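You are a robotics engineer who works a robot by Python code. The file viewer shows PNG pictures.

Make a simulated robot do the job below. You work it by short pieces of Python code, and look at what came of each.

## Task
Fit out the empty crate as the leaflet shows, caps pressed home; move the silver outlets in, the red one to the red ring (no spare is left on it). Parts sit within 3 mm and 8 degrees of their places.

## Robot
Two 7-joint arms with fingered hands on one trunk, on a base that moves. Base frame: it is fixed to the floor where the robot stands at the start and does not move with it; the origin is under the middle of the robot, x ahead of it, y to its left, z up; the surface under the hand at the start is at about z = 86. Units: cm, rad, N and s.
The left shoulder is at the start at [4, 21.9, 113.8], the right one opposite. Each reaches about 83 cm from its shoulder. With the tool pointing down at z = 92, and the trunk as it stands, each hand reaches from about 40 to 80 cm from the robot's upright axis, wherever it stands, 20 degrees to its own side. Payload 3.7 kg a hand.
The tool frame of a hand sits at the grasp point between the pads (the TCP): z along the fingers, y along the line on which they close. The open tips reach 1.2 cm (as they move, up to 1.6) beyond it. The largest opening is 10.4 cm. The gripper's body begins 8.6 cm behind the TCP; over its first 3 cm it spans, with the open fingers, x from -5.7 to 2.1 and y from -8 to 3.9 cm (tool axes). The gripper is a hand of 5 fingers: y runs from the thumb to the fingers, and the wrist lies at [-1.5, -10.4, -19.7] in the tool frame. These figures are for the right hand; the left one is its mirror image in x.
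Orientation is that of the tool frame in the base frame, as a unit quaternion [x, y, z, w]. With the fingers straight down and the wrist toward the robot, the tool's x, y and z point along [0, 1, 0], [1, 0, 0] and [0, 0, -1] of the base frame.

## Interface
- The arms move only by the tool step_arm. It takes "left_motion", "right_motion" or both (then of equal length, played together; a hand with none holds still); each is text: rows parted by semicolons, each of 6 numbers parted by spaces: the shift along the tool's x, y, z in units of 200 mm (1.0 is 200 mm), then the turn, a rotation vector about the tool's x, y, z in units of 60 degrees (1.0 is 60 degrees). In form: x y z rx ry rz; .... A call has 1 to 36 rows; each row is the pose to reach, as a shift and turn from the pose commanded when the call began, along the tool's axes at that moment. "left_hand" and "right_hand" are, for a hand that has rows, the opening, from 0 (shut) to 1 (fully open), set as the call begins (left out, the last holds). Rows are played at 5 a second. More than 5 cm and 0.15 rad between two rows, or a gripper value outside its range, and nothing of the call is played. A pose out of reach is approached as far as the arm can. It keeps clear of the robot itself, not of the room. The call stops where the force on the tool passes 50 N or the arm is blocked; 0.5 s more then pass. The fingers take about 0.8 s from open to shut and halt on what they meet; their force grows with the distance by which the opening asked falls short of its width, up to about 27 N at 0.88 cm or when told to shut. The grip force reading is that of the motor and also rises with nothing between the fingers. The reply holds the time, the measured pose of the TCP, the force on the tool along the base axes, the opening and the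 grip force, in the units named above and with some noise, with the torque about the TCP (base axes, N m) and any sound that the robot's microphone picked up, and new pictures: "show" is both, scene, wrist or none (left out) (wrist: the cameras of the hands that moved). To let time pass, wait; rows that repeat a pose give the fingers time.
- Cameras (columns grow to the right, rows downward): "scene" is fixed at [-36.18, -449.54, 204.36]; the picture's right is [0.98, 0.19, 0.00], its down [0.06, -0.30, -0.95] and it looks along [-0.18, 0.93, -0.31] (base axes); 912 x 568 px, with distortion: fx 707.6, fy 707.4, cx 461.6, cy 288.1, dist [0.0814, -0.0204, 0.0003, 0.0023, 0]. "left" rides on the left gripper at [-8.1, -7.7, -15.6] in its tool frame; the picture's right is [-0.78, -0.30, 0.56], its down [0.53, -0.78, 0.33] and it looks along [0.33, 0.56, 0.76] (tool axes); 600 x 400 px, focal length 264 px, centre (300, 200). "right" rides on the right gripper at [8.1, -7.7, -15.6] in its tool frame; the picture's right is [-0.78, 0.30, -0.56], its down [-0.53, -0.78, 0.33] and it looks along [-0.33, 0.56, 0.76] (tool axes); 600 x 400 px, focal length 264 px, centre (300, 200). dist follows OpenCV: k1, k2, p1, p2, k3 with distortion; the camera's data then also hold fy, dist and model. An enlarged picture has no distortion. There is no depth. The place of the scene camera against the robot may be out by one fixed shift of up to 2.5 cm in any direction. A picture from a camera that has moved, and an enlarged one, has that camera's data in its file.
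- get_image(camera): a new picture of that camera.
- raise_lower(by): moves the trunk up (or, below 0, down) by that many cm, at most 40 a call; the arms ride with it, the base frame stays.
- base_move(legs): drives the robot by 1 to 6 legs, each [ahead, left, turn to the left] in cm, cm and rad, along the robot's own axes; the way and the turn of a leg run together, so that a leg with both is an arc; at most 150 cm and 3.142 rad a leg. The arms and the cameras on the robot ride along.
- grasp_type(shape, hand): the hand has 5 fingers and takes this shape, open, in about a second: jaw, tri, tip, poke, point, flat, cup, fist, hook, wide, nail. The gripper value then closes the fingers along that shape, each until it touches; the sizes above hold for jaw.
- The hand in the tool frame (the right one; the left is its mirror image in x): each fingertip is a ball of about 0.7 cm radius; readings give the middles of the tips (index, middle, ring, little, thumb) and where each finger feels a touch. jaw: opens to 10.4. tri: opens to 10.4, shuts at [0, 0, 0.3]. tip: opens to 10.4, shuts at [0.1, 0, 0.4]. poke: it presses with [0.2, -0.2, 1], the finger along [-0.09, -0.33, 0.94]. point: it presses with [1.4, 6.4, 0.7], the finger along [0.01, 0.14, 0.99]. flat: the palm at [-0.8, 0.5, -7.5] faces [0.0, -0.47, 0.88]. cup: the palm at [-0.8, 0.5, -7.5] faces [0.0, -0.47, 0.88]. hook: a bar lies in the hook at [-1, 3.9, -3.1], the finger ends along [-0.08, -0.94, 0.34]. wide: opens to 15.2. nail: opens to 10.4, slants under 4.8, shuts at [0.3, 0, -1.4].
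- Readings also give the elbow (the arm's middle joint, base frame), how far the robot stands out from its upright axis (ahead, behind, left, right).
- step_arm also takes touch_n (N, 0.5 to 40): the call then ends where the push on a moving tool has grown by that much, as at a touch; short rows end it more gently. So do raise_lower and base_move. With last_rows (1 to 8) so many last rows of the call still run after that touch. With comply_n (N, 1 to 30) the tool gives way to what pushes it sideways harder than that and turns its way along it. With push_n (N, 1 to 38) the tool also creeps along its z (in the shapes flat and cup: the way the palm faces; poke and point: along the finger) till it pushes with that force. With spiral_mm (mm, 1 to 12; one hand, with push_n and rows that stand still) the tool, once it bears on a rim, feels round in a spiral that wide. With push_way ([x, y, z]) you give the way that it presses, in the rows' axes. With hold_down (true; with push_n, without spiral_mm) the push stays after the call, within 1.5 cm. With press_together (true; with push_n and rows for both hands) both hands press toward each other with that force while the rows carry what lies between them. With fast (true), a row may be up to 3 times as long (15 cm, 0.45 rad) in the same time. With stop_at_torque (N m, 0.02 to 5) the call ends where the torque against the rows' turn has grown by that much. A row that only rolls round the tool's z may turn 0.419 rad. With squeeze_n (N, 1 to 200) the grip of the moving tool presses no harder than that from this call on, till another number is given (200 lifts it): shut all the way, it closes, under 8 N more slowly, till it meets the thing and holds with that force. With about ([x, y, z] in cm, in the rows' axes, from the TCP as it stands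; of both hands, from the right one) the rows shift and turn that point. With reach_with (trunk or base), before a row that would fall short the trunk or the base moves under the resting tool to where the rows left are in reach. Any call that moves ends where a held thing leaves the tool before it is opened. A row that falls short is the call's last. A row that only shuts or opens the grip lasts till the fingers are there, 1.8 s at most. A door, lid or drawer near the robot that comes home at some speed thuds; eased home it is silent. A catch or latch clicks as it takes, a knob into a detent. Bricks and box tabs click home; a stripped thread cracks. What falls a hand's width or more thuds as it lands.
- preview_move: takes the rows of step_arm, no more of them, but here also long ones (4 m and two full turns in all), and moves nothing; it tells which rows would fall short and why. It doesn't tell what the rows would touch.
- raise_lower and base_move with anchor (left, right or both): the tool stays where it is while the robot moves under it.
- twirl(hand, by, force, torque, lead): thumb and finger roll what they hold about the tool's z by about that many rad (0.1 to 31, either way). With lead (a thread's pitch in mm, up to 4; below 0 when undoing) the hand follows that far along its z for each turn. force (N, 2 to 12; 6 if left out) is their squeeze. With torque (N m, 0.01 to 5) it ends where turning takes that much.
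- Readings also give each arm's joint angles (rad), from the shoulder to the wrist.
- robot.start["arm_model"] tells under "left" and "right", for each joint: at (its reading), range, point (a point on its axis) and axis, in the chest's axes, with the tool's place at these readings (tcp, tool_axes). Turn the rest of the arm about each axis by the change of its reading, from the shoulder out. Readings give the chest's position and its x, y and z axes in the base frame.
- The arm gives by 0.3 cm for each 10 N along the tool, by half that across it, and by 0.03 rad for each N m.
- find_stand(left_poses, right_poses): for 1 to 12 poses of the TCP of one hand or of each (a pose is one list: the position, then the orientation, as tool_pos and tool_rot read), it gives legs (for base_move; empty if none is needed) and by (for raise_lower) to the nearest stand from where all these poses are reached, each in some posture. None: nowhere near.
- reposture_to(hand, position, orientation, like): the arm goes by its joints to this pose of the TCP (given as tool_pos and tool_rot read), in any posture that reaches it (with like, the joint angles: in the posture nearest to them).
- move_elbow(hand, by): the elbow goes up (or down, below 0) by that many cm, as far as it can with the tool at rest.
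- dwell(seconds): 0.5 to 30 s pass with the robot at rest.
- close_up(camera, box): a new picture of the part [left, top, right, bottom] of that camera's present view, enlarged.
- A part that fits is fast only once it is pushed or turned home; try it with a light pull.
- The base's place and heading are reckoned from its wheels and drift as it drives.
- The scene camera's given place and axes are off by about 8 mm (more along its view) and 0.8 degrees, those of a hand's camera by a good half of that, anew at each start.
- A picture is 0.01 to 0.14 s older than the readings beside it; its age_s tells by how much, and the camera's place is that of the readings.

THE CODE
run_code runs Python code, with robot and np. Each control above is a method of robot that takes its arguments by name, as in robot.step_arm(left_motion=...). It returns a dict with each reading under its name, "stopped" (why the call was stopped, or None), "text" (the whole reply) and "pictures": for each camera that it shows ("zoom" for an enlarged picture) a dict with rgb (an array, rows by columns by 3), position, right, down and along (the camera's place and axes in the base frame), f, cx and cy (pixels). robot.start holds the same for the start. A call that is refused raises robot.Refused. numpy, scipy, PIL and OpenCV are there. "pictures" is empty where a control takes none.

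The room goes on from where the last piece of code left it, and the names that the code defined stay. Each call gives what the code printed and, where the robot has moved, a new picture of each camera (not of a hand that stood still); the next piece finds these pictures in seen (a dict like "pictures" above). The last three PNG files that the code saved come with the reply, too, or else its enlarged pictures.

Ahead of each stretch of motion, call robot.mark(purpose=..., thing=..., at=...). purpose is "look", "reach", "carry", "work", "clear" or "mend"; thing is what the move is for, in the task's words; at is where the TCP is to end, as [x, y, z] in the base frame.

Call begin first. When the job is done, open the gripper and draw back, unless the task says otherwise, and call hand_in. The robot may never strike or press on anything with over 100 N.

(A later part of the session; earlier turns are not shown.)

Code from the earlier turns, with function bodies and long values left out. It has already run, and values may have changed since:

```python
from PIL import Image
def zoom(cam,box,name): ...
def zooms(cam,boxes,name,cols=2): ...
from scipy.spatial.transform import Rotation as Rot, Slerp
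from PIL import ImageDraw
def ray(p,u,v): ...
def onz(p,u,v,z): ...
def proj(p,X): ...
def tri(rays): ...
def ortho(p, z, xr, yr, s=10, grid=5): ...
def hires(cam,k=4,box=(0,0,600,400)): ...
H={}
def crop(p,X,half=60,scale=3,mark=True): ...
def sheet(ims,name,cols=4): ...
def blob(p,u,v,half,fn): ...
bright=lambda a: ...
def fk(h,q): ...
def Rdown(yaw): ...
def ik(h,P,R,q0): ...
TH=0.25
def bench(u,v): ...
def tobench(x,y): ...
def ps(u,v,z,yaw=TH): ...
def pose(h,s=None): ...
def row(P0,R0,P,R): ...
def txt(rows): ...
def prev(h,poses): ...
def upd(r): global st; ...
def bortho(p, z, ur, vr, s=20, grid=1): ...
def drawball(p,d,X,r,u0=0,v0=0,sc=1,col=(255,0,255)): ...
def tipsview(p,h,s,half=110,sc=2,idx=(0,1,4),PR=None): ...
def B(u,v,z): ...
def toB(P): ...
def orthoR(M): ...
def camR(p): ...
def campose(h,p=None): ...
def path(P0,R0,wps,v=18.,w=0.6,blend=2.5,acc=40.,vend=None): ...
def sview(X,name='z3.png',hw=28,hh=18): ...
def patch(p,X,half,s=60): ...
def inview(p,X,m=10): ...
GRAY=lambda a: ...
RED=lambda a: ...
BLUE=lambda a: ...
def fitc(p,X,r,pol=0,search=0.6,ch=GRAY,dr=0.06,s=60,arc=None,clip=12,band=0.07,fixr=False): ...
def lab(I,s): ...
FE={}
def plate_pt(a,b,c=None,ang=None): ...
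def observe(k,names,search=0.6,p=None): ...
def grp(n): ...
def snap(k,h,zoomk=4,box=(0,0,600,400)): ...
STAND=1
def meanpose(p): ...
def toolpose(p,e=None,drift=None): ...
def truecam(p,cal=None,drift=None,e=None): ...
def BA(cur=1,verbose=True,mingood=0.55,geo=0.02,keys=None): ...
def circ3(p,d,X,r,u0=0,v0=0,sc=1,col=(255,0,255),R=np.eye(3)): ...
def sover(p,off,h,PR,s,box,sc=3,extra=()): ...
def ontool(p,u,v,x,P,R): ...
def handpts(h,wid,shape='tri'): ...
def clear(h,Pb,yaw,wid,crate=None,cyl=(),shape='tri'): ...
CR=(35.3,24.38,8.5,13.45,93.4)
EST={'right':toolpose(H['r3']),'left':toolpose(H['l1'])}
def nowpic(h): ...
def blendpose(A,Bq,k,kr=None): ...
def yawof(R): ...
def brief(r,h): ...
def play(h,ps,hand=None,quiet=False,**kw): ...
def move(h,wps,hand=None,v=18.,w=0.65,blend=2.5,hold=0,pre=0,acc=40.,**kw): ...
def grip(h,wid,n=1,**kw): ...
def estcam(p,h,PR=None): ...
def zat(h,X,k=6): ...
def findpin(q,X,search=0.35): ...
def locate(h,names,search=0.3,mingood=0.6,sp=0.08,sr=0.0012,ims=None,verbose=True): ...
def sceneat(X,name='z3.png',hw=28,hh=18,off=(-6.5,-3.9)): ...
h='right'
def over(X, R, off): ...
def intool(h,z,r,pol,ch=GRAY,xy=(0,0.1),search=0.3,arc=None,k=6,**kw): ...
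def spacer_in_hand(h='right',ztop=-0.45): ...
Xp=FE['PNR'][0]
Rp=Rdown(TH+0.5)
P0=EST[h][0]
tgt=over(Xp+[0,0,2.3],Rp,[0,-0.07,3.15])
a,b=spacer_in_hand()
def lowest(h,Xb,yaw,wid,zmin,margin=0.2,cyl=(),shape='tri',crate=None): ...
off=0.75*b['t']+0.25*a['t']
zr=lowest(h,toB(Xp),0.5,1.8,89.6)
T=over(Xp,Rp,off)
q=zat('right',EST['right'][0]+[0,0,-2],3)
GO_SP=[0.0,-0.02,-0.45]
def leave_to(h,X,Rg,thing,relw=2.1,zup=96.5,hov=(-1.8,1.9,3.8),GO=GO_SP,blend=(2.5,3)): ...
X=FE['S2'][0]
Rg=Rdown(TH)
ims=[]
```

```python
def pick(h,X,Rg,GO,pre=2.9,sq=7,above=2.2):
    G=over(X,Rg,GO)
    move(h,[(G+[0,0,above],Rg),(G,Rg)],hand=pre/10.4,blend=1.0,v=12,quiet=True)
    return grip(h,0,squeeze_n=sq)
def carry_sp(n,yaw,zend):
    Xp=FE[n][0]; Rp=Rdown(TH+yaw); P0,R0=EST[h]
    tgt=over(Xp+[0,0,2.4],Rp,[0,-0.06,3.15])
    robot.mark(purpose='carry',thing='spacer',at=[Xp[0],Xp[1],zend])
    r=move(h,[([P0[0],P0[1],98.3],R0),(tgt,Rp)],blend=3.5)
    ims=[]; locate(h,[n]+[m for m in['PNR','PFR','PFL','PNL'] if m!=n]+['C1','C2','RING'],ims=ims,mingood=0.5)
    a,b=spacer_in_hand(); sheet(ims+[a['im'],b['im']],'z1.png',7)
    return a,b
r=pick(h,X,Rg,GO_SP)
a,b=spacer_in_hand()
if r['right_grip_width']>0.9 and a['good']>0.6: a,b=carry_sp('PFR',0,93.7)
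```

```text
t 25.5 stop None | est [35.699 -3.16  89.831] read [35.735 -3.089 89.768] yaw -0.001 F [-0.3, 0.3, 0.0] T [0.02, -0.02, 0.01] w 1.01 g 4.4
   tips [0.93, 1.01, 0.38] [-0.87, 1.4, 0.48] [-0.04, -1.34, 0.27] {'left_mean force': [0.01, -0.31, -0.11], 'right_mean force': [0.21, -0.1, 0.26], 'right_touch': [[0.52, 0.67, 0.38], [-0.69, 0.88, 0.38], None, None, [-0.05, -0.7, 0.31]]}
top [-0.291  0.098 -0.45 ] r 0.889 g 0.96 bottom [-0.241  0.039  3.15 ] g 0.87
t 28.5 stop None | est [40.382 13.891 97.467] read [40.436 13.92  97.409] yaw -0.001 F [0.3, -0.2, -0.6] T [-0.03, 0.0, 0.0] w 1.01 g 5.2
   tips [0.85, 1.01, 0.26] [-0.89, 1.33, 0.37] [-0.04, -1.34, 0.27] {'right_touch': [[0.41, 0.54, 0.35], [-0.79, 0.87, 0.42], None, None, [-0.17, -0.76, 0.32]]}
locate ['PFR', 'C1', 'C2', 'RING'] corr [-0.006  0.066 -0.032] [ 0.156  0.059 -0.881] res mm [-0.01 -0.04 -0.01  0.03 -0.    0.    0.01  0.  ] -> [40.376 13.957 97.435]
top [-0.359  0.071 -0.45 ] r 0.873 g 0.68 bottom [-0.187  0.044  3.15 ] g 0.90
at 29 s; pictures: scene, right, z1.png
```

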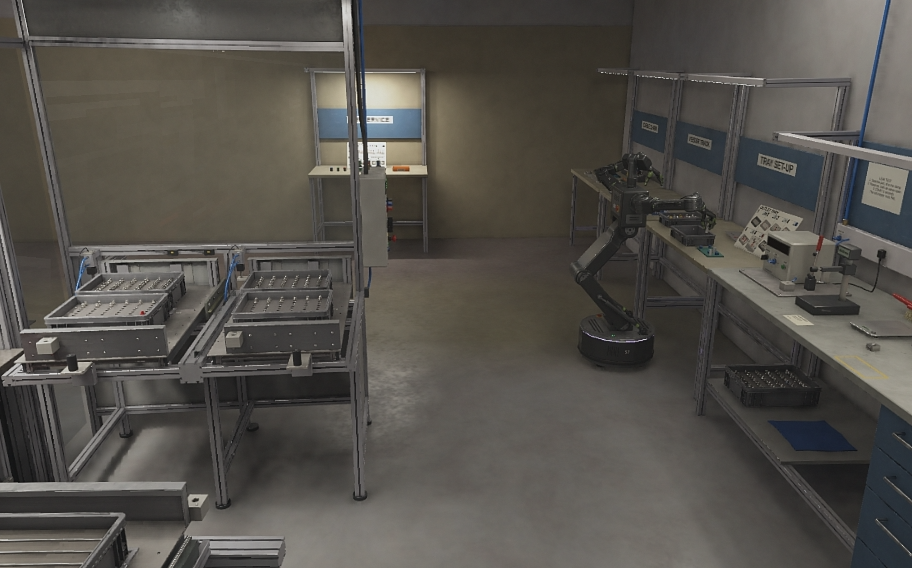

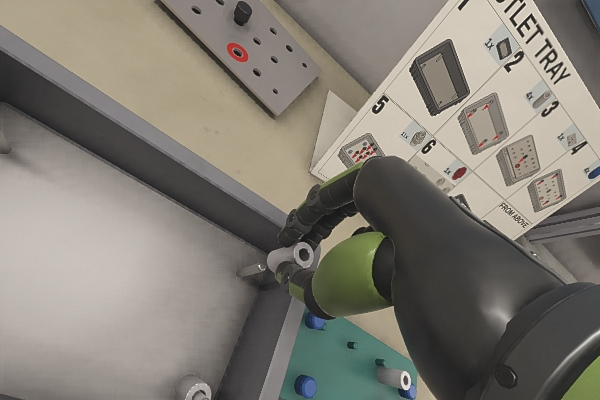

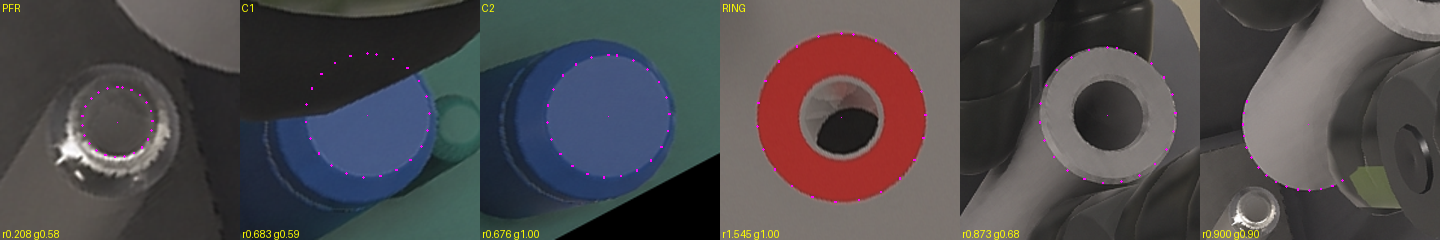

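```python
def put_sp(n,yaw,a,b,zr=None):
    Xp=FE[n][0]; Rp=Rdown(TH+yaw)
    off=0.85*b['t']+0.15*a['t']; off[2]=3.15
    zr=zr or lowest(h,toB(Xp)-np.r_[(Rdown(yaw)@off)[:2],0],yaw,2.1,89.6,margin=0.15)
    T=over(Xp,Rp,off); print('to',toB(T),zr)
    r=move(h,[([T[0],T[1],96.4],Rp),([T[0],T[1],zr],Rp)],blend=0.4,v=4,touch_n=4)
    q=zat('right',EST['right'][0]+[0,0,-2],3); Image.fromarray(q['rgb']).save('z2.png'); return r
r=put_sp('PFR',0,a,b)
```

```text
to [40.221 14.074 95.125] 93.65000000000013
t 30.5 stop None | est [40.228 14.07  93.688] read [40.268 14.048 93.902] yaw -0.002 F [0.9, -0.2, -1.0] T [-0.03, -0.03, -0.02] w 1.01 g 4.4
   tips [0.85, 1.01, 0.26] [-0.89, 1.33, 0.37] [-0.04, -1.34, 0.27] {'right_touch': [[0.44, 0.61, 0.43], [-0.82, 0.88, 0.42], None, None, [-0.21, -0.78, 0.32]]}
at 31 s; pictures: scene, right, z2.png
```

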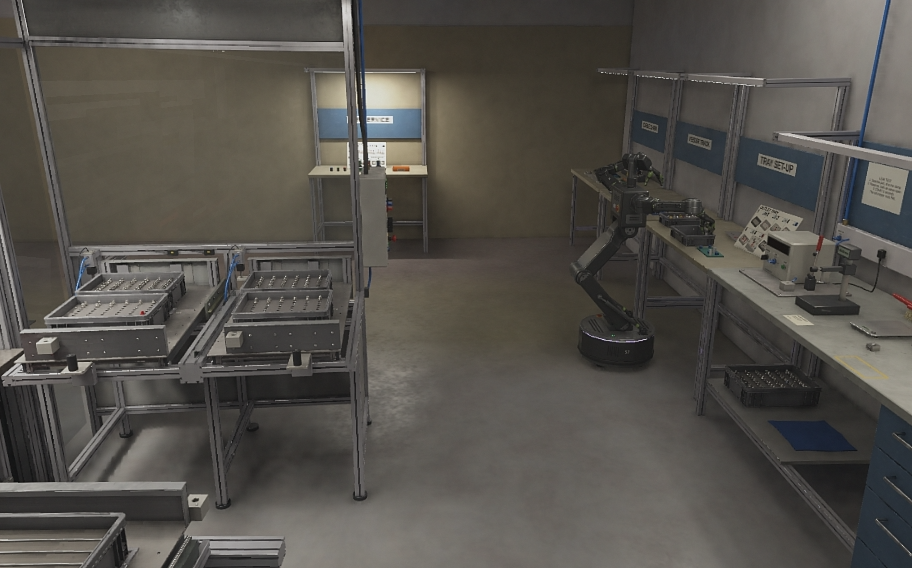

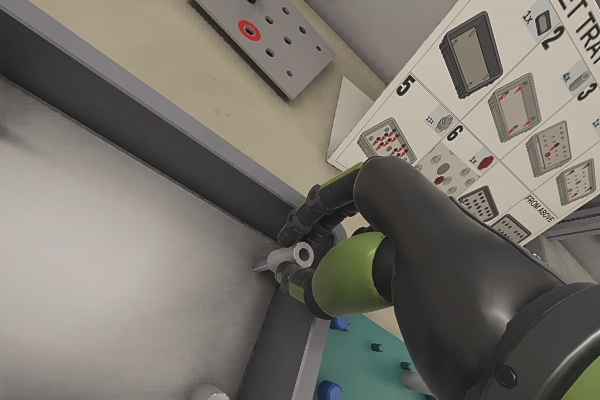

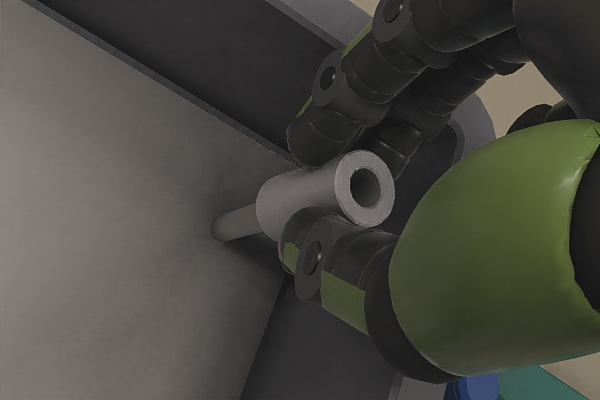

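```python
X=FE['S3'][0]; Rg=Rdown(TH-0.15)
r=leave_to(h,X,Rg,'spacer',zup=96.3)
ims=[]; locate(h,['S3','S4','C1','C2','C3','C4','PFR'],ims=ims,mingood=0.5); sheet(ims,'z1.png',7)
```

```text
t 34.9 stop None | est [35.727 -6.208 94.195] read [35.766 -6.262 94.304] yaw -0.144 F [-0.2, -0.3, -0.1] T [-0.01, 0.0, -0.02] w 2.18 g 0.0
   tips [0.92, 1.7, 0.4] [-0.85, 1.79, 0.37] [0.06, -1.83, 0.3] {}
locate ['S3', 'C1', 'C2'] corr [ 0.001 -0.022  0.04 ] [-0.421  0.077  2.109] res mm [ 0.02 -0.13 -0.05  0.    0.04  0.13] -> [35.727 -6.23  94.235]
at 35 s; pictures: scene, right, z1.png
```

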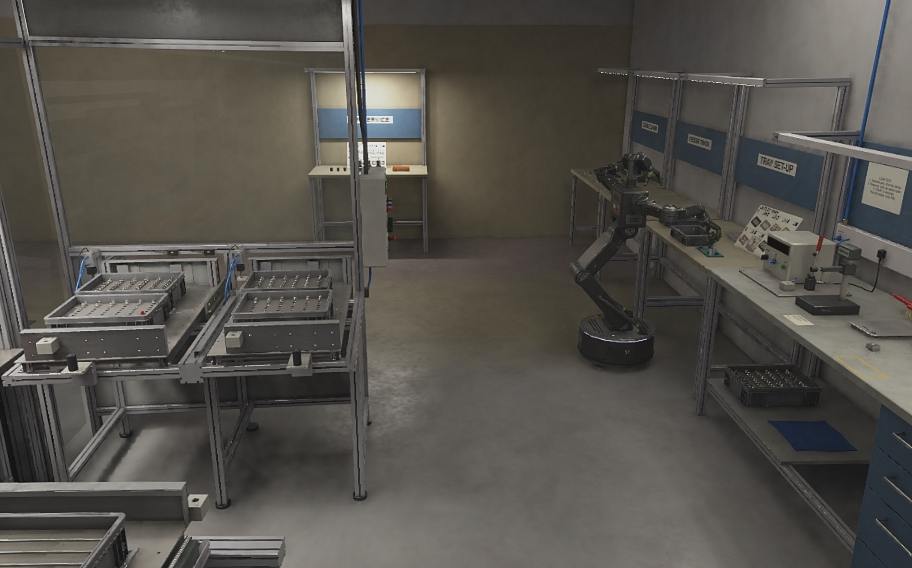

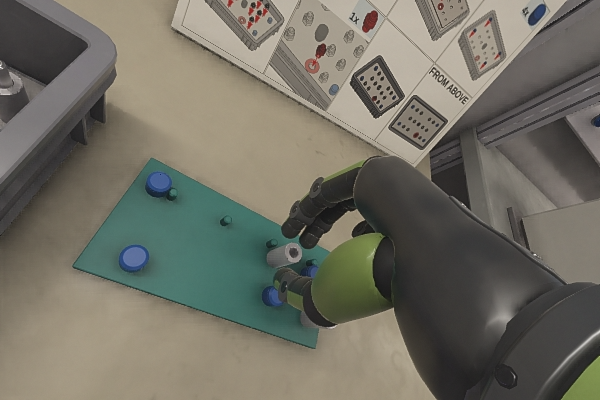

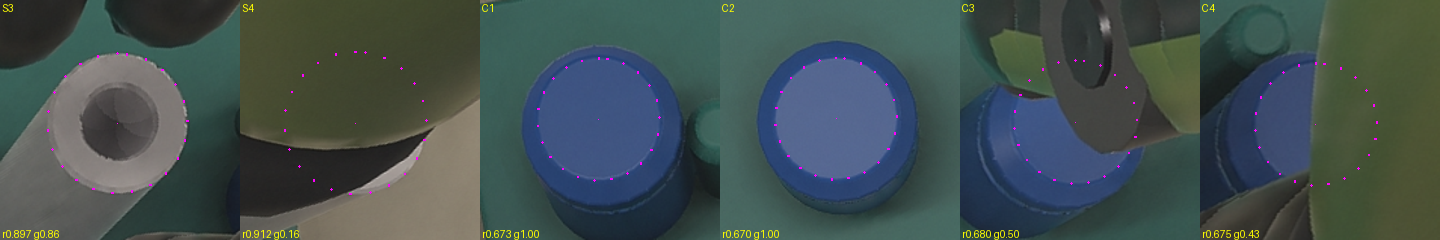

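```python
GO_SP=[0.0,0.05,-0.45]
r=pick(h,X,Rg,GO_SP)
a,b=spacer_in_hand()
if r['right_grip_width']>0.9 and a['good']>0.6: a,b=carry_sp('PNL',-0.55,90.8)
```

```text
t 37.5 stop None | est [37.276 -8.205 89.83 ] read [37.341 -8.198 89.828] yaw -0.152 F [-0.2, 0.3, 0.1] T [-0.01, -0.01, -0.01] w 1.06 g 4.3
   tips [0.87, 1.23, 0.41] [-0.83, 1.27, 0.4] [-0.01, -1.32, 0.32] {'left_mean force': [0.0, -0.02, -0.23], 'right_mean force': [-0.1, -0.21, 0.16], 'right_touch': [[0.66, 0.86, 0.41], [-0.62, 0.82, 0.42], None, None, [-0.04, -0.67, 0.31]]}
top [-0.027  0.054 -0.45 ] r 0.898 g 0.90 bottom [-0.056  0.088  3.15 ] g 0.97
t 42.5 stop None | est [30.413 34.919 97.529] read [30.419 34.965 97.528] yaw -0.552 F [-0.2, -0.7, -1.0] T [0.02, 0.02, 0.02] w 0.9 g 7.3
   tips [0.87, 1.22, 0.42] [-0.91, 1.23, 0.4] [-0.01, -1.32, 0.32] {'right_touch': [[0.58, 0.79, 0.35], [-0.65, 0.8, 0.4], None, None, [-0.02, -0.65, 0.32]]}
locate ['PNL', 'RING'] corr [ 0.042 -0.037 -0.068] [-0.084  0.759 -0.145] res mm [ 0.01 -0.02 -0.01  0.02] -> [30.455 34.882 97.46 ]
top [-0.008  0.076 -0.45 ] r 0.879 g 0.72 bottom [0.012 0.17  3.15 ] g 0.97
at 42 s; pictures: scene, right, z1.png
```

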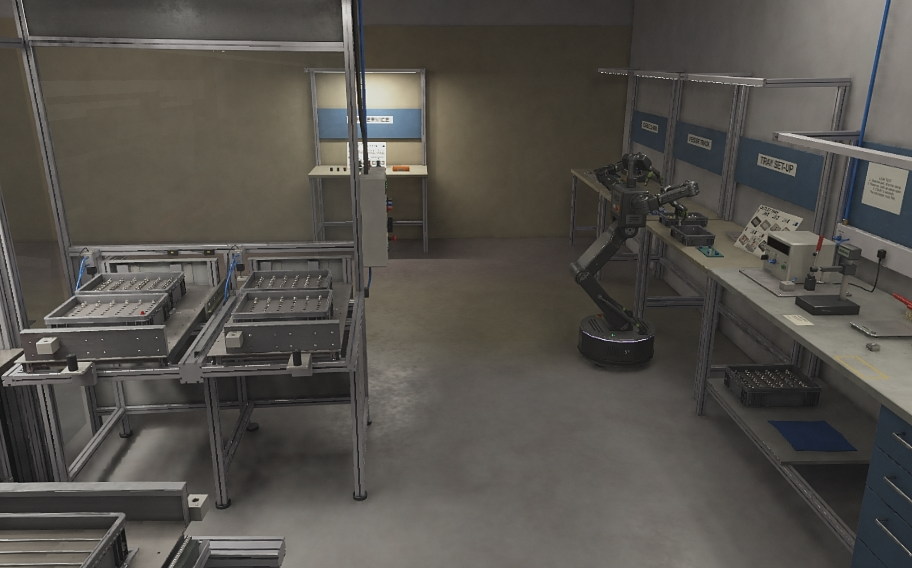

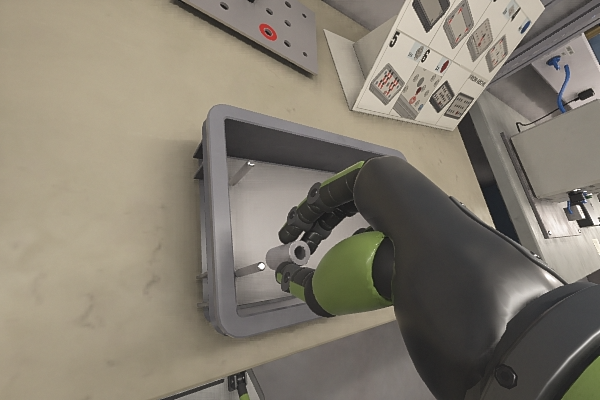

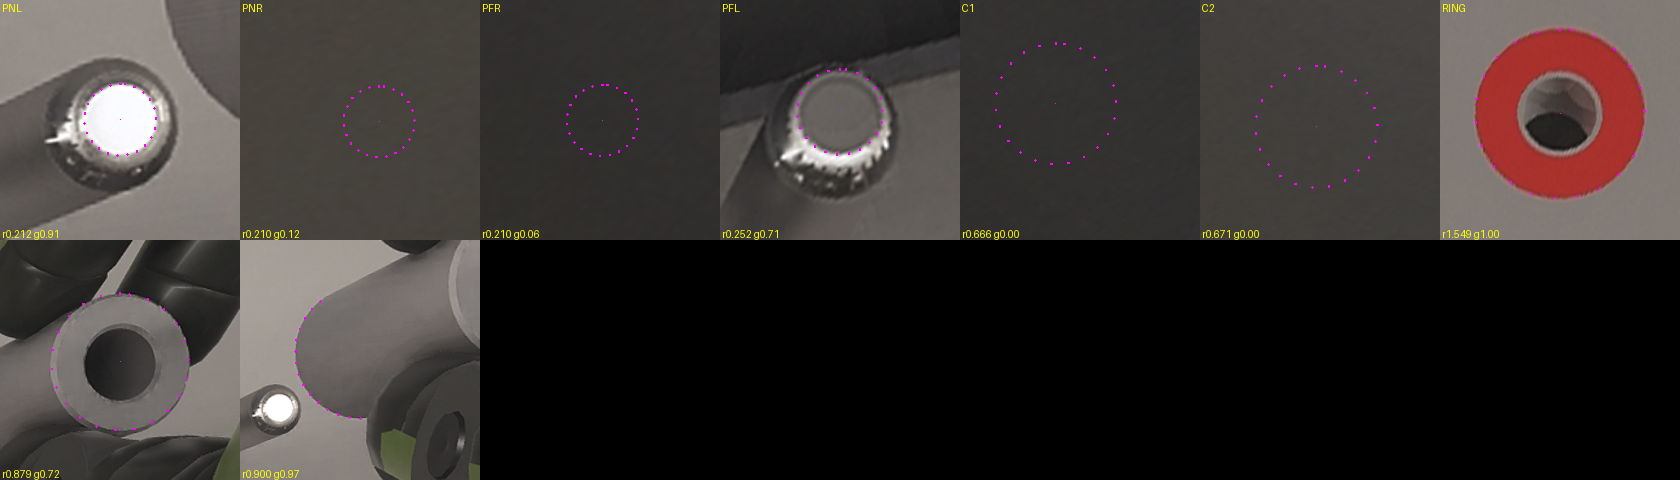

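```python
r=put_sp('PNL',-0.55,a,b)
```

```text
to [30.219 34.978 95.129] 91.10000000000028
t 45.4 stop None | est [30.226 34.975 91.102] read [30.268 34.962 91.112] yaw -0.551 F [1.4, -1.4, 1.0] T [0.01, 0.01, 0.0] w 0.89 g 6.9
   tips [0.87, 1.22, 0.42] [-0.92, 1.26, 0.45] [0.01, -1.16, 0.31] {'right_touch': [[0.6, 0.75, 0.44], [-0.68, 0.77, 0.39], None, None, [-0.05, -0.74, 0.24]]}
at 45 s; pictures: scene, right, z2.png
```

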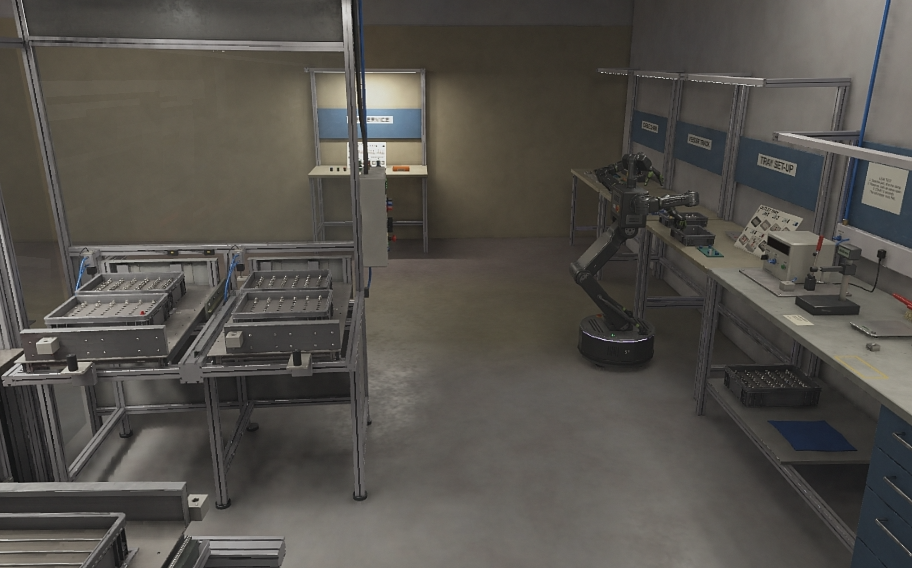

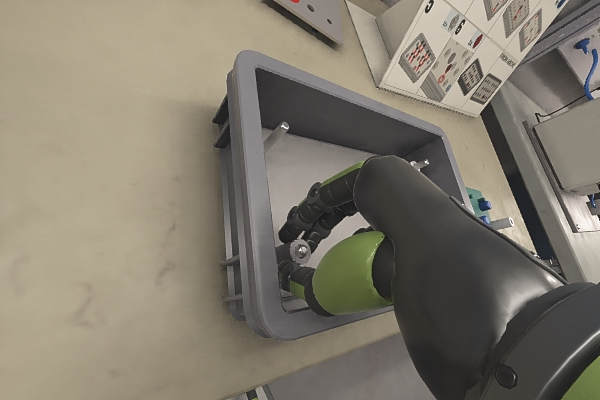

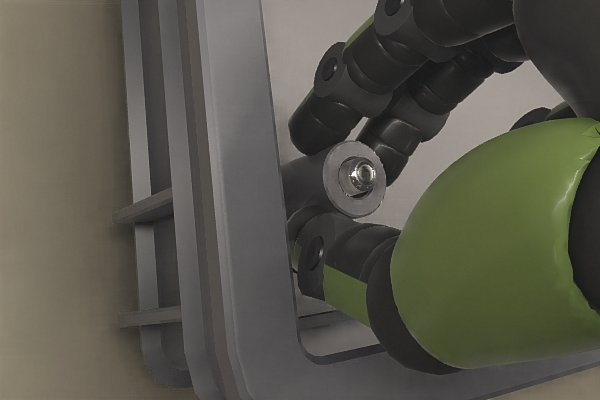

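```python
X=FE['S4'][0]; Rg=Rdown(TH-0.3)
r=leave_to(h,X,Rg,'spacer',relw=2.0,zup=96.5)
ims=[]; locate(h,['S4','C1','C2','C3','C4'],ims=ims,mingood=0.5); sheet(ims,'z1.png',7)
```

```text
t 51.3 stop None | est [ 31.606 -10.873  94.037] read [ 31.5   -10.796  93.991] yaw -0.299 F [0.6, -0.1, -1.0] T [-0.02, -0.02, -0.02] w 2.08 g 0.0
   tips [0.88, 1.7, 0.43] [-0.88, 1.73, 0.35] [-0.03, -1.84, 0.28] {}
locate ['C1', 'C2', 'C3', 'C4'] corr [-0.145  0.085 -0.034] [ 0.261  0.261 -0.318] res mm [ 0.01 -0.02 -0.02 -0.01  0.    0.   -0.02  0.04] -> [ 31.461 -10.788  94.003]
at 51 s; pictures: scene, right, z1.png
```

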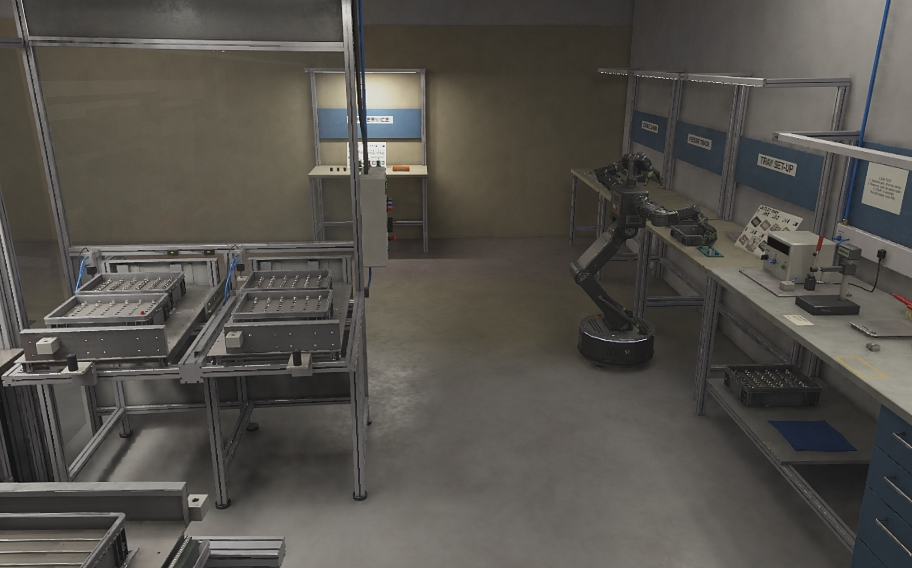

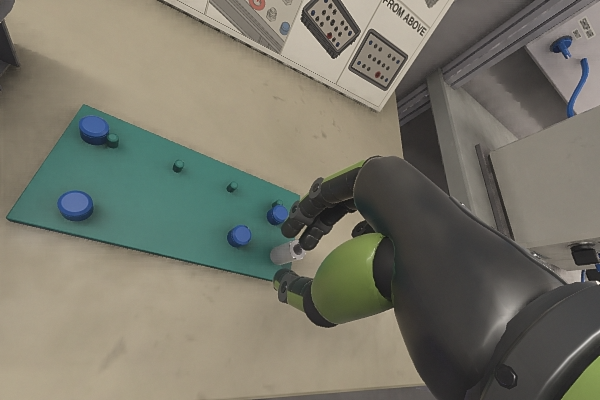

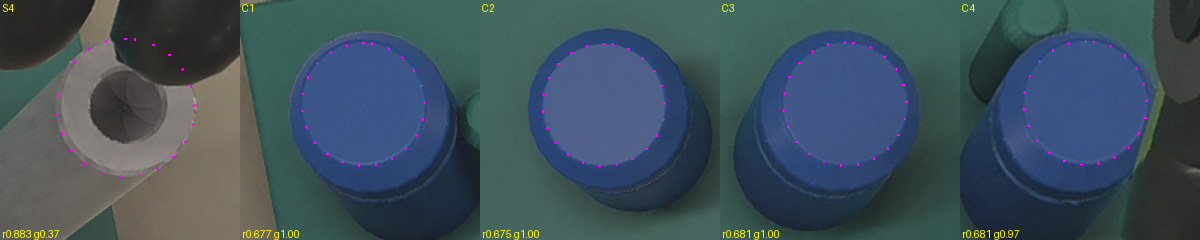

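```python
r=pick(h,X,Rg,GO_SP)
a,b=spacer_in_hand()
if r['right_grip_width']>0.8 and a['good']>0.6: a,b=carry_sp('PFL',-0.7,92.8)
```

```text
t 53.8 stop None | est [ 32.977 -13.253  89.832] read [ 33.068 -13.377  89.854] yaw -0.300 F [0.2, 0.6, 0.4] T [0.0, 0.0, 0.04] w 0.97 g 5.1
   tips [0.87, 1.11, 0.34] [-0.89, 1.0, 0.34] [0.02, -1.54, 0.28] {'left_mean force': [0.0, -0.02, -0.03], 'right_mean force': [-0.28, -0.09, 0.31], 'right_touch': [[0.61, 0.57, 0.48], [-0.44, 0.59, 0.4], None, None, [-0.11, -0.98, 0.32]]}
top [ 0.109 -0.209 -0.45 ] r 0.894 g 0.89 bottom [ 0.047 -0.169  3.15 ] g 0.97
t 58.8 stop None | est [40.469 34.719 97.607] read [40.54  34.615 97.692] yaw -0.704 F [0.0, 0.1, -0.1] T [-0.03, -0.01, 0.0] w 0.92 g 5.3
   tips [0.87, 1.11, 0.34] [-0.92, 1.03, 0.5] [0.1, -1.51, 0.28] {'right_touch': [[0.6, 0.71, 0.37], [-0.62, 0.57, 0.38], None, None, [-0.11, -0.87, 0.3]]}
locate ['PFL', 'RING'] corr [ 0.125 -0.059  0.059] [-0.151 -0.708 -0.636] res mm [-0.02 -0.02  0.03 -0.01] -> [40.594 34.66  97.666]
top [ 0.081 -0.077 -0.45 ] r 0.861 g 0.76 bottom [ 0.158 -0.145  3.15 ] g 1.00
at 59 s; pictures: scene, right, z1.png
```

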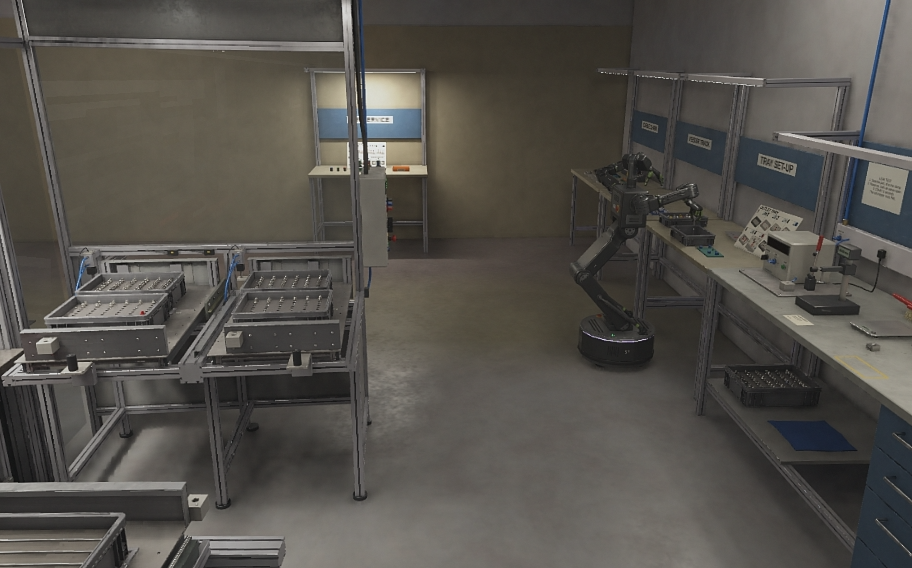

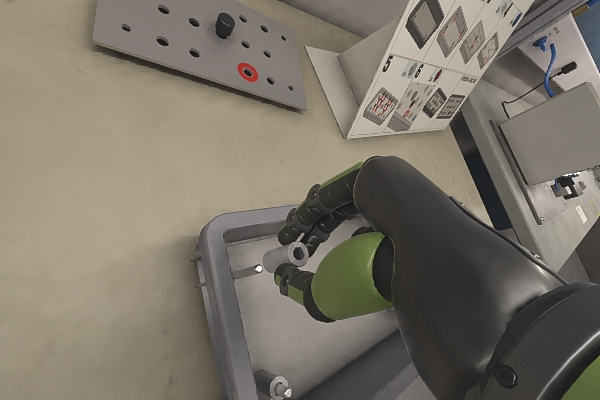

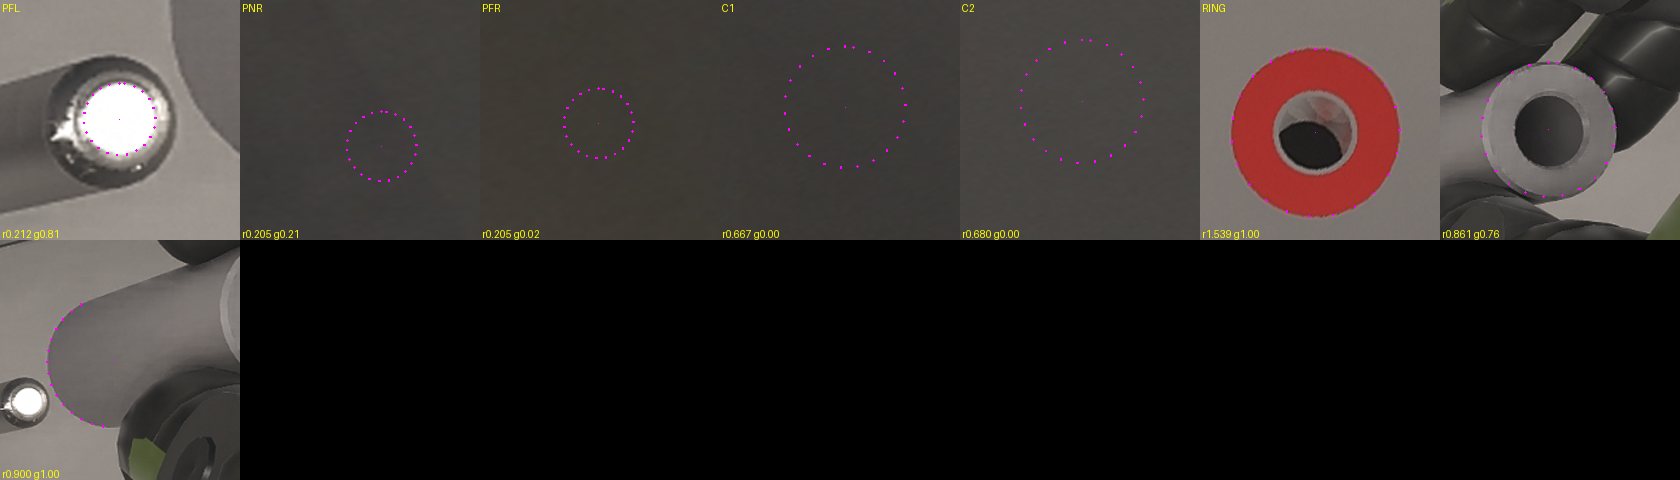

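```python
snap('r4','right',6,(90,0,390,133)); R4=EST['right']
p=robot.close_up(camera='right',box=[200,5,250,45])['pictures']['zoom']; KN=estcam(p,'right'); Image.fromarray(p['rgb']).save('z1.png')
r=put_sp('PFL',-0.7,a,b)
```

```text
to [40.36  34.662 95.122] 92.95000000000017
t 61.2 stop None | est [40.382 34.667 92.925] read [40.506 34.691 92.784] yaw -0.705 F [-0.3, 0.4, -0.4] T [0.02, 0.01, -0.01] w 0.93 g 4.6
   tips [0.87, 1.11, 0.34] [-0.91, 0.99, 0.43] [0.1, -1.51, 0.28] {'right_touch': [[0.68, 0.71, 0.47], [-0.61, 0.6, 0.41], None, None, [-0.06, -0.86, 0.32]]}
at 61 s; pictures: scene, right, z1.png, z2.png
```

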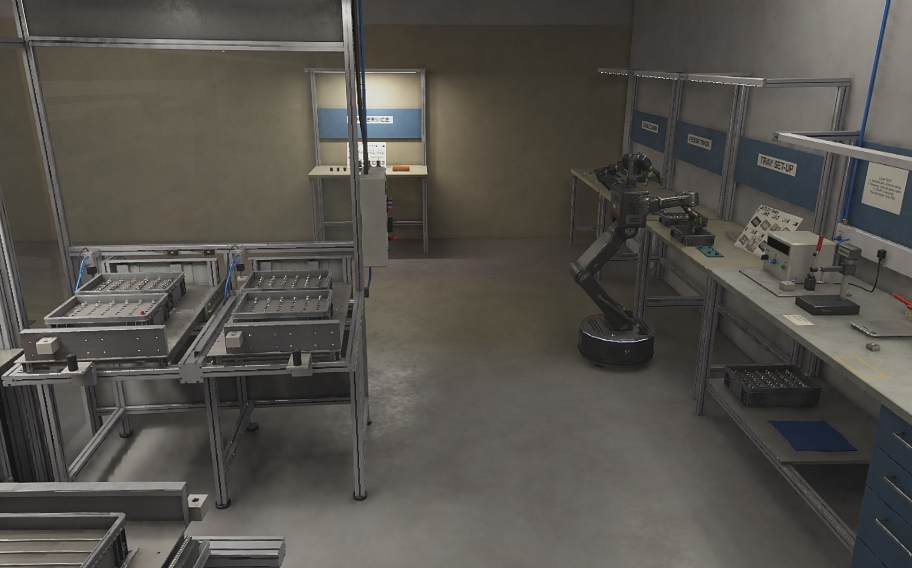

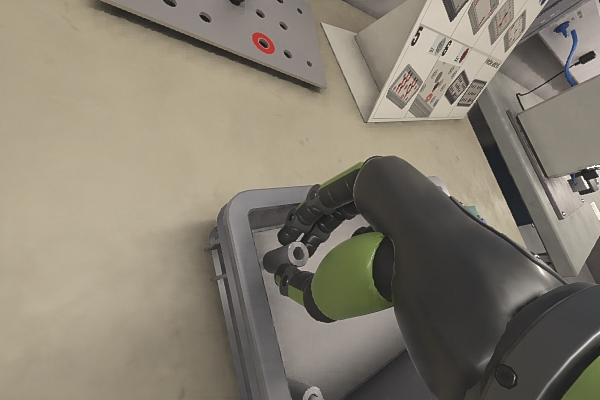

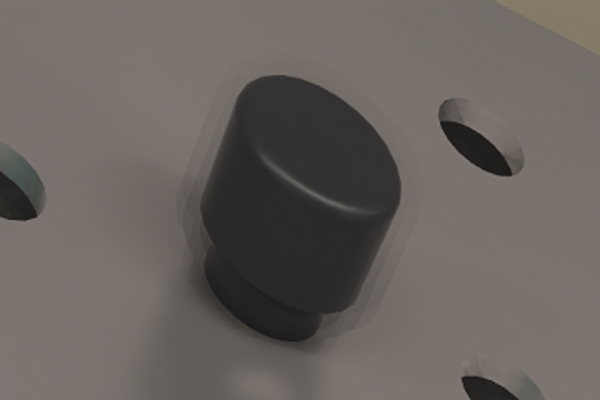

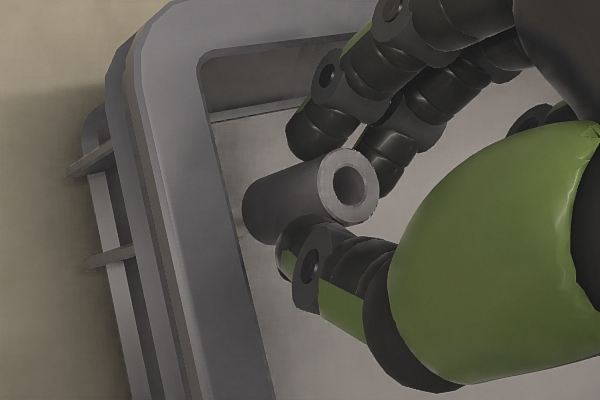

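```python
q4=estcam(H['r4'],'right',R4)
HN=[n for n in FE if n[0]=='H']
def hab(n): return (-5,-3.5) if n=='RING' else tuple(float(x) for x in n[1:].split('_'))
def fit2d(A,Bq):
    A=np.array(A,float);Bq=np.array(Bq,float); a=A-A.mean(0); b=Bq-Bq.mean(0)
    ang=np.arctan2((a[:,0]*b[:,1]-a[:,1]*b[:,0]).sum(),(a*b).sum()); Rz=np.array([[np.cos(ang),-np.sin(ang)],[np.sin(ang),np.cos(ang)]])
    t=Bq.mean(0)-Rz@A.mean(0); return t,ang,np.abs(A@Rz.T+t-Bq).max()
t,pa,e=fit2d([hab(n) for n in HN+['RING']],[FE[n][0][:2] for n in HN+['RING']]); pc=np.r_[t,np.mean([FE[n][0][2] for n in HN])]
print(toB(pc),pa-TH,e)
ims=[]
for a_ in(-5,5):
    for b_ in(-10.5,10.5):
        X=plate_pt(a_,b_); f=fitc(q4,X,0.47,0,0.2,dr=0.03,clip=3); ims.append(f['im']); print(a_,b_,toB(f['X']-X),f['r'])
sheet(ims,'z1.png')
def portho(p,z,half=(10,15),s=30,c=None,ang=None):
    c=pc if c is None else c; ang=pa if ang is None else ang
    q=dict(p); Rz=Rot.from_euler('z',-ang).as_matrix()
    for a in('right','down','along'): q[a]=Rz@np.array(p[a])
    q['position']=Rz@(p['position']-c); return ortho(q,z,(-half[0],half[0]),(-half[1],half[1]),s,1)
portho(q4,0,s=40).save('z2.png')
im=Image.fromarray(KN['rgb']).resize((1200,800),Image.BICUBIC); d=ImageDraw.Draw(im)
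for z,r_,c in[(0,0.8,(0,255,255)),(0.9,1.1,(255,255,0)),(3.0,1.1,(255,0,255))]: circ3(KN,d,pc+[0,0,z],r_,0,0,2,c)
im.save('z3.png')
```

```text
[71.604 30.066 87.574] -0.16893459894135754 0.008062826370974108
-5 -10.5 [ 0.018 -0.007  0.   ] 0.4726390340137258
-5 10.5 [-0.038  0.007  0.   ] 0.4720194492420805
5 -10.5 [ 0.052 -0.017  0.   ] 0.4714109994833219
5 10.5 [0.243 0.144 0.   ] 0.44
at 61 s; pictures: z1.png, z2.png, z3.png
```

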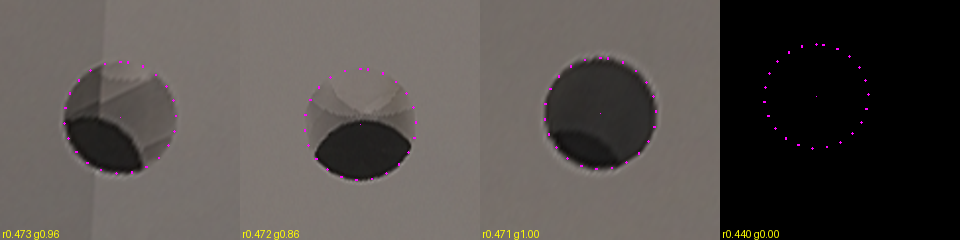

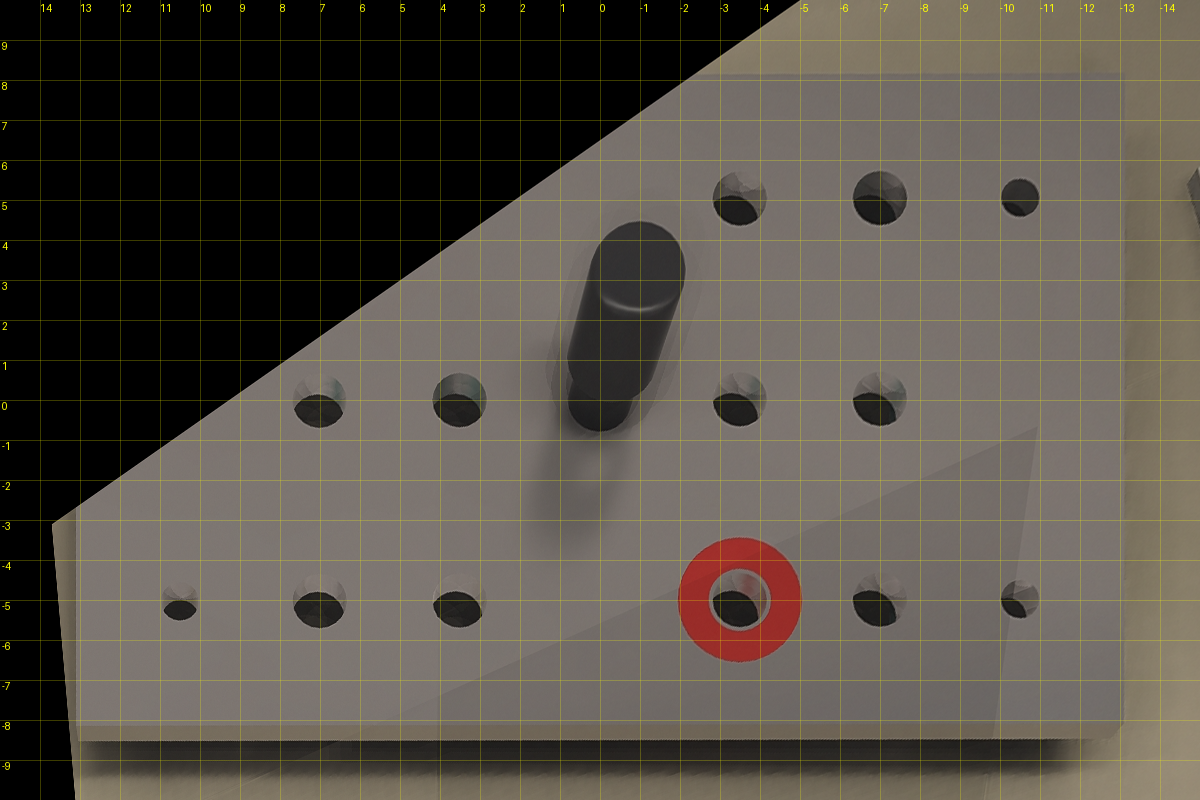

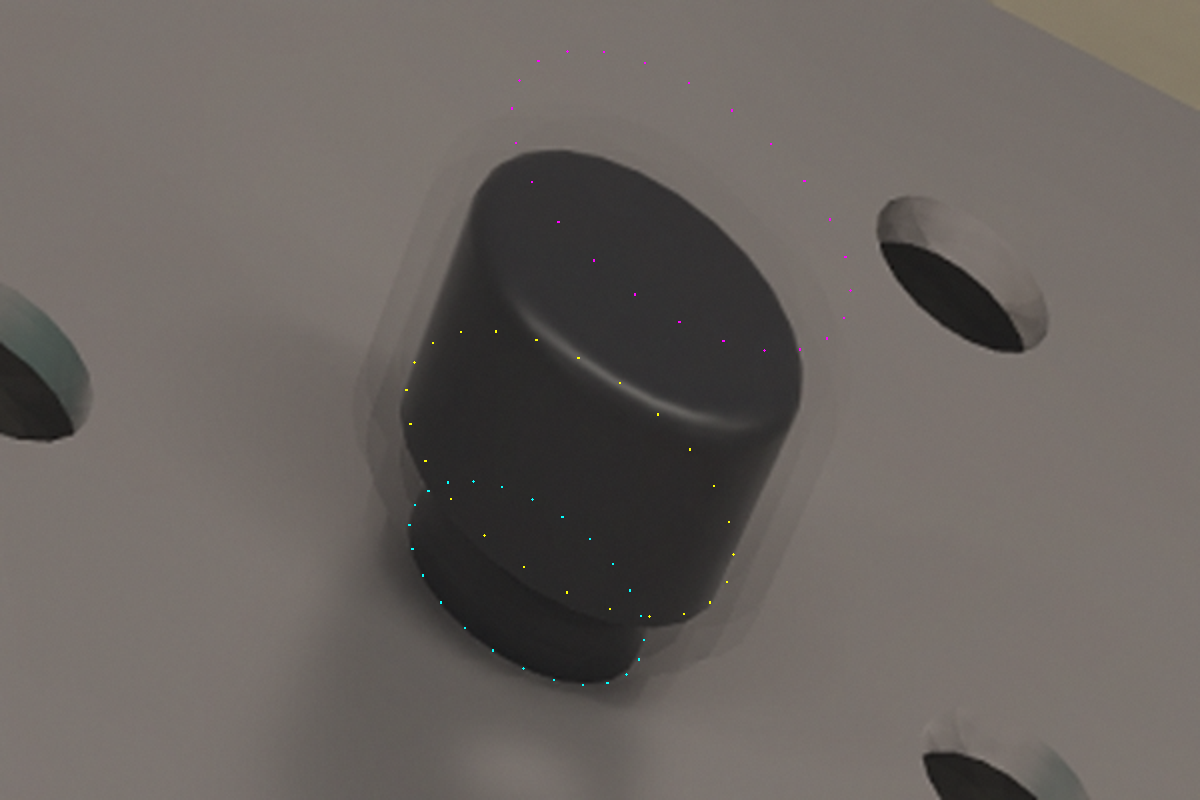

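```python
P0,R0=EST[h]
robot.mark(purpose='clear',thing='spacer',at=[P0[0],P0[1],96.5])
grip(h,2.1,quiet=True)
Xk=pc+[0,0,2.4]; Rg=Rdown(TH); GO_K=[0,0.08,-0.5]
robot.mark(purpose='reach',thing='plate',at=list(over(Xk,Rg,GO_K)))
Hv=over(Xk,Rg,[-1.8,1.6,4.0]); fwd=13.5*np.array([np.cos(0.251),np.sin(0.251),0])
r=move(h,[([P0[0],P0[1],96.5],R0),(B(48,33,96.3),Rdown(TH-0.3)),(Hv-fwd,Rg)],blend=(2.5,3))
ims=[]; locate(h,['RING','H-5_-7','H-5_3.5','H-5_7','H0_7','H5_7','H0_3.5'],ims=ims); sheet(ims,'z1.png',7)
Image.fromarray(nowpic(h)['rgb']).save('z2.png')
```

```text
t 65.3 stop None | est [56.493 31.876 93.908] read [56.482 31.9   93.842] yaw 0.003 F [0.6, -0.3, 0.1] T [0.0, 0.02, 0.02] w 2.11 g 0.0
   tips [0.88, 1.79, 0.45] [-0.88, 1.76, 0.44] [-0.03, -1.84, 0.29] {}
locate ['H-5_-7', 'H-5_3.5', 'H-5_7', 'H0_7', 'H5_7', 'H0_3.5'] corr [ 0.04   0.033 -0.03 ] [-0.782  0.2    1.195] res mm [ 0.05 -0.06  0.01 -0.   -0.01  0.05 -0.03  0.02 -0.02  0.01 -0.01 -0.02] -> [56.533 31.909 93.878]
at 65 s; pictures: scene, right, z1.png, z2.png
```

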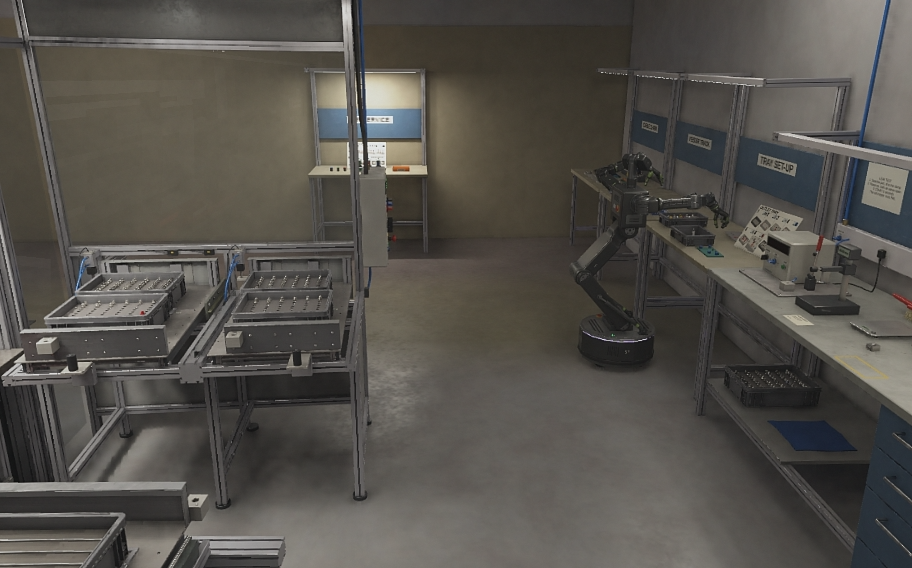

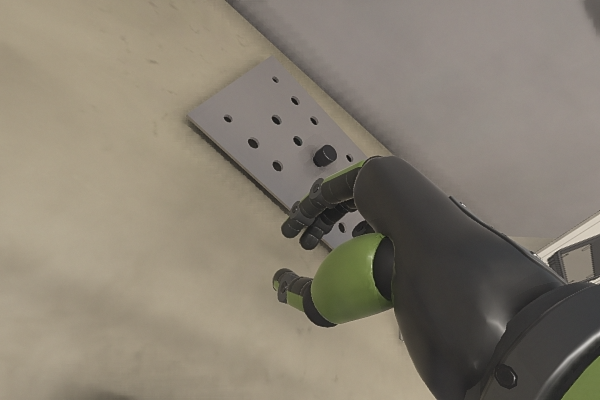

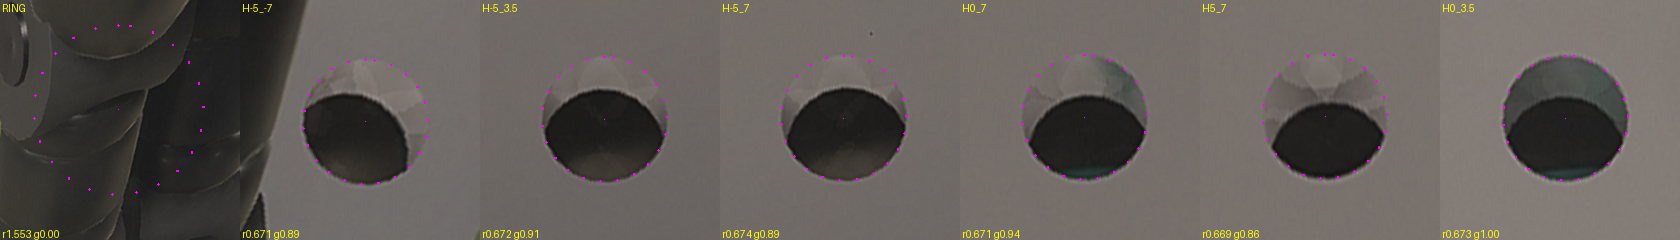

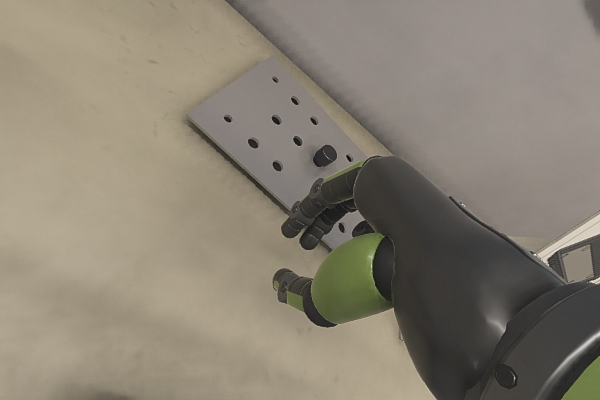

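```python
p=sceneat(B(35,30,92),'z3.png',28,18)
DRIFT={'t':np.zeros(3),'a':0.0}
_meanpose=meanpose
def meanpose(p):
    P,R=_meanpose(p)
    if p.get('stand',1)>=2:
        Rz=Rot.from_euler('z',DRIFT['a']).as_matrix(); return Rz@P+DRIFT['t'],Rz@R
    return P,R
def drive(legs):
    global STAND
    r=upd(robot.base_move(legs=legs)); STAND+=1
    for hh in EST: EST[hh]=meanpose(nowpic(hh))
    print(r['stopped'],r['time'],r['robot x, y, heading']); return r
def setdrift(h,k=1.0):
    P,R=meanpose(nowpic(h)); da=k*Rot.from_matrix(EST[h][1]@R.T).as_rotvec()[2]*0.6; Rz=Rot.from_euler('z',da).as_matrix()
    DRIFT['a']+=da; DRIFT['t']=Rz@DRIFT['t']+(P+k*(EST[h][0]-P)*[1,1,0]-Rz@P)
    print('drift',DRIFT)
r=drive([[13.5,0,0]])
ims=[]; locate(h,['RING','H-5_3.5','H-5_7','H0_7','H5_7','H0_3.5','H5_3.5','H5_-3.5'],search=0.45,sp=0.25,sr=0.003,ims=ims); sheet(ims,'z1.png',8)
setdrift(h)
```

```text
None 67.3 [-2.26, 29.82, 0.254]
locate ['RING', 'H-5_3.5', 'H-5_7', 'H0_7', 'H5_7', 'H0_3.5', 'H5_3.5', 'H5_-3.5'] corr [ 0.186 -0.06  -0.115] [-0.691  1.875 -0.939] res mm [ 0.02  0.07 -0.09  0.11  0.36 -0.23 -0.09  0.03 -0.05 -0.02 -0.05  0.04 -0.03 -0.03  0.02  0.  ] -> [69.999 32.005 93.799]
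drift {'t': array([0.168, 0.022, 0.   ]), 'a': np.float64(-0.000563262732406665)}
at 67 s; pictures: scene, right, left, z3.png, z1.png
```

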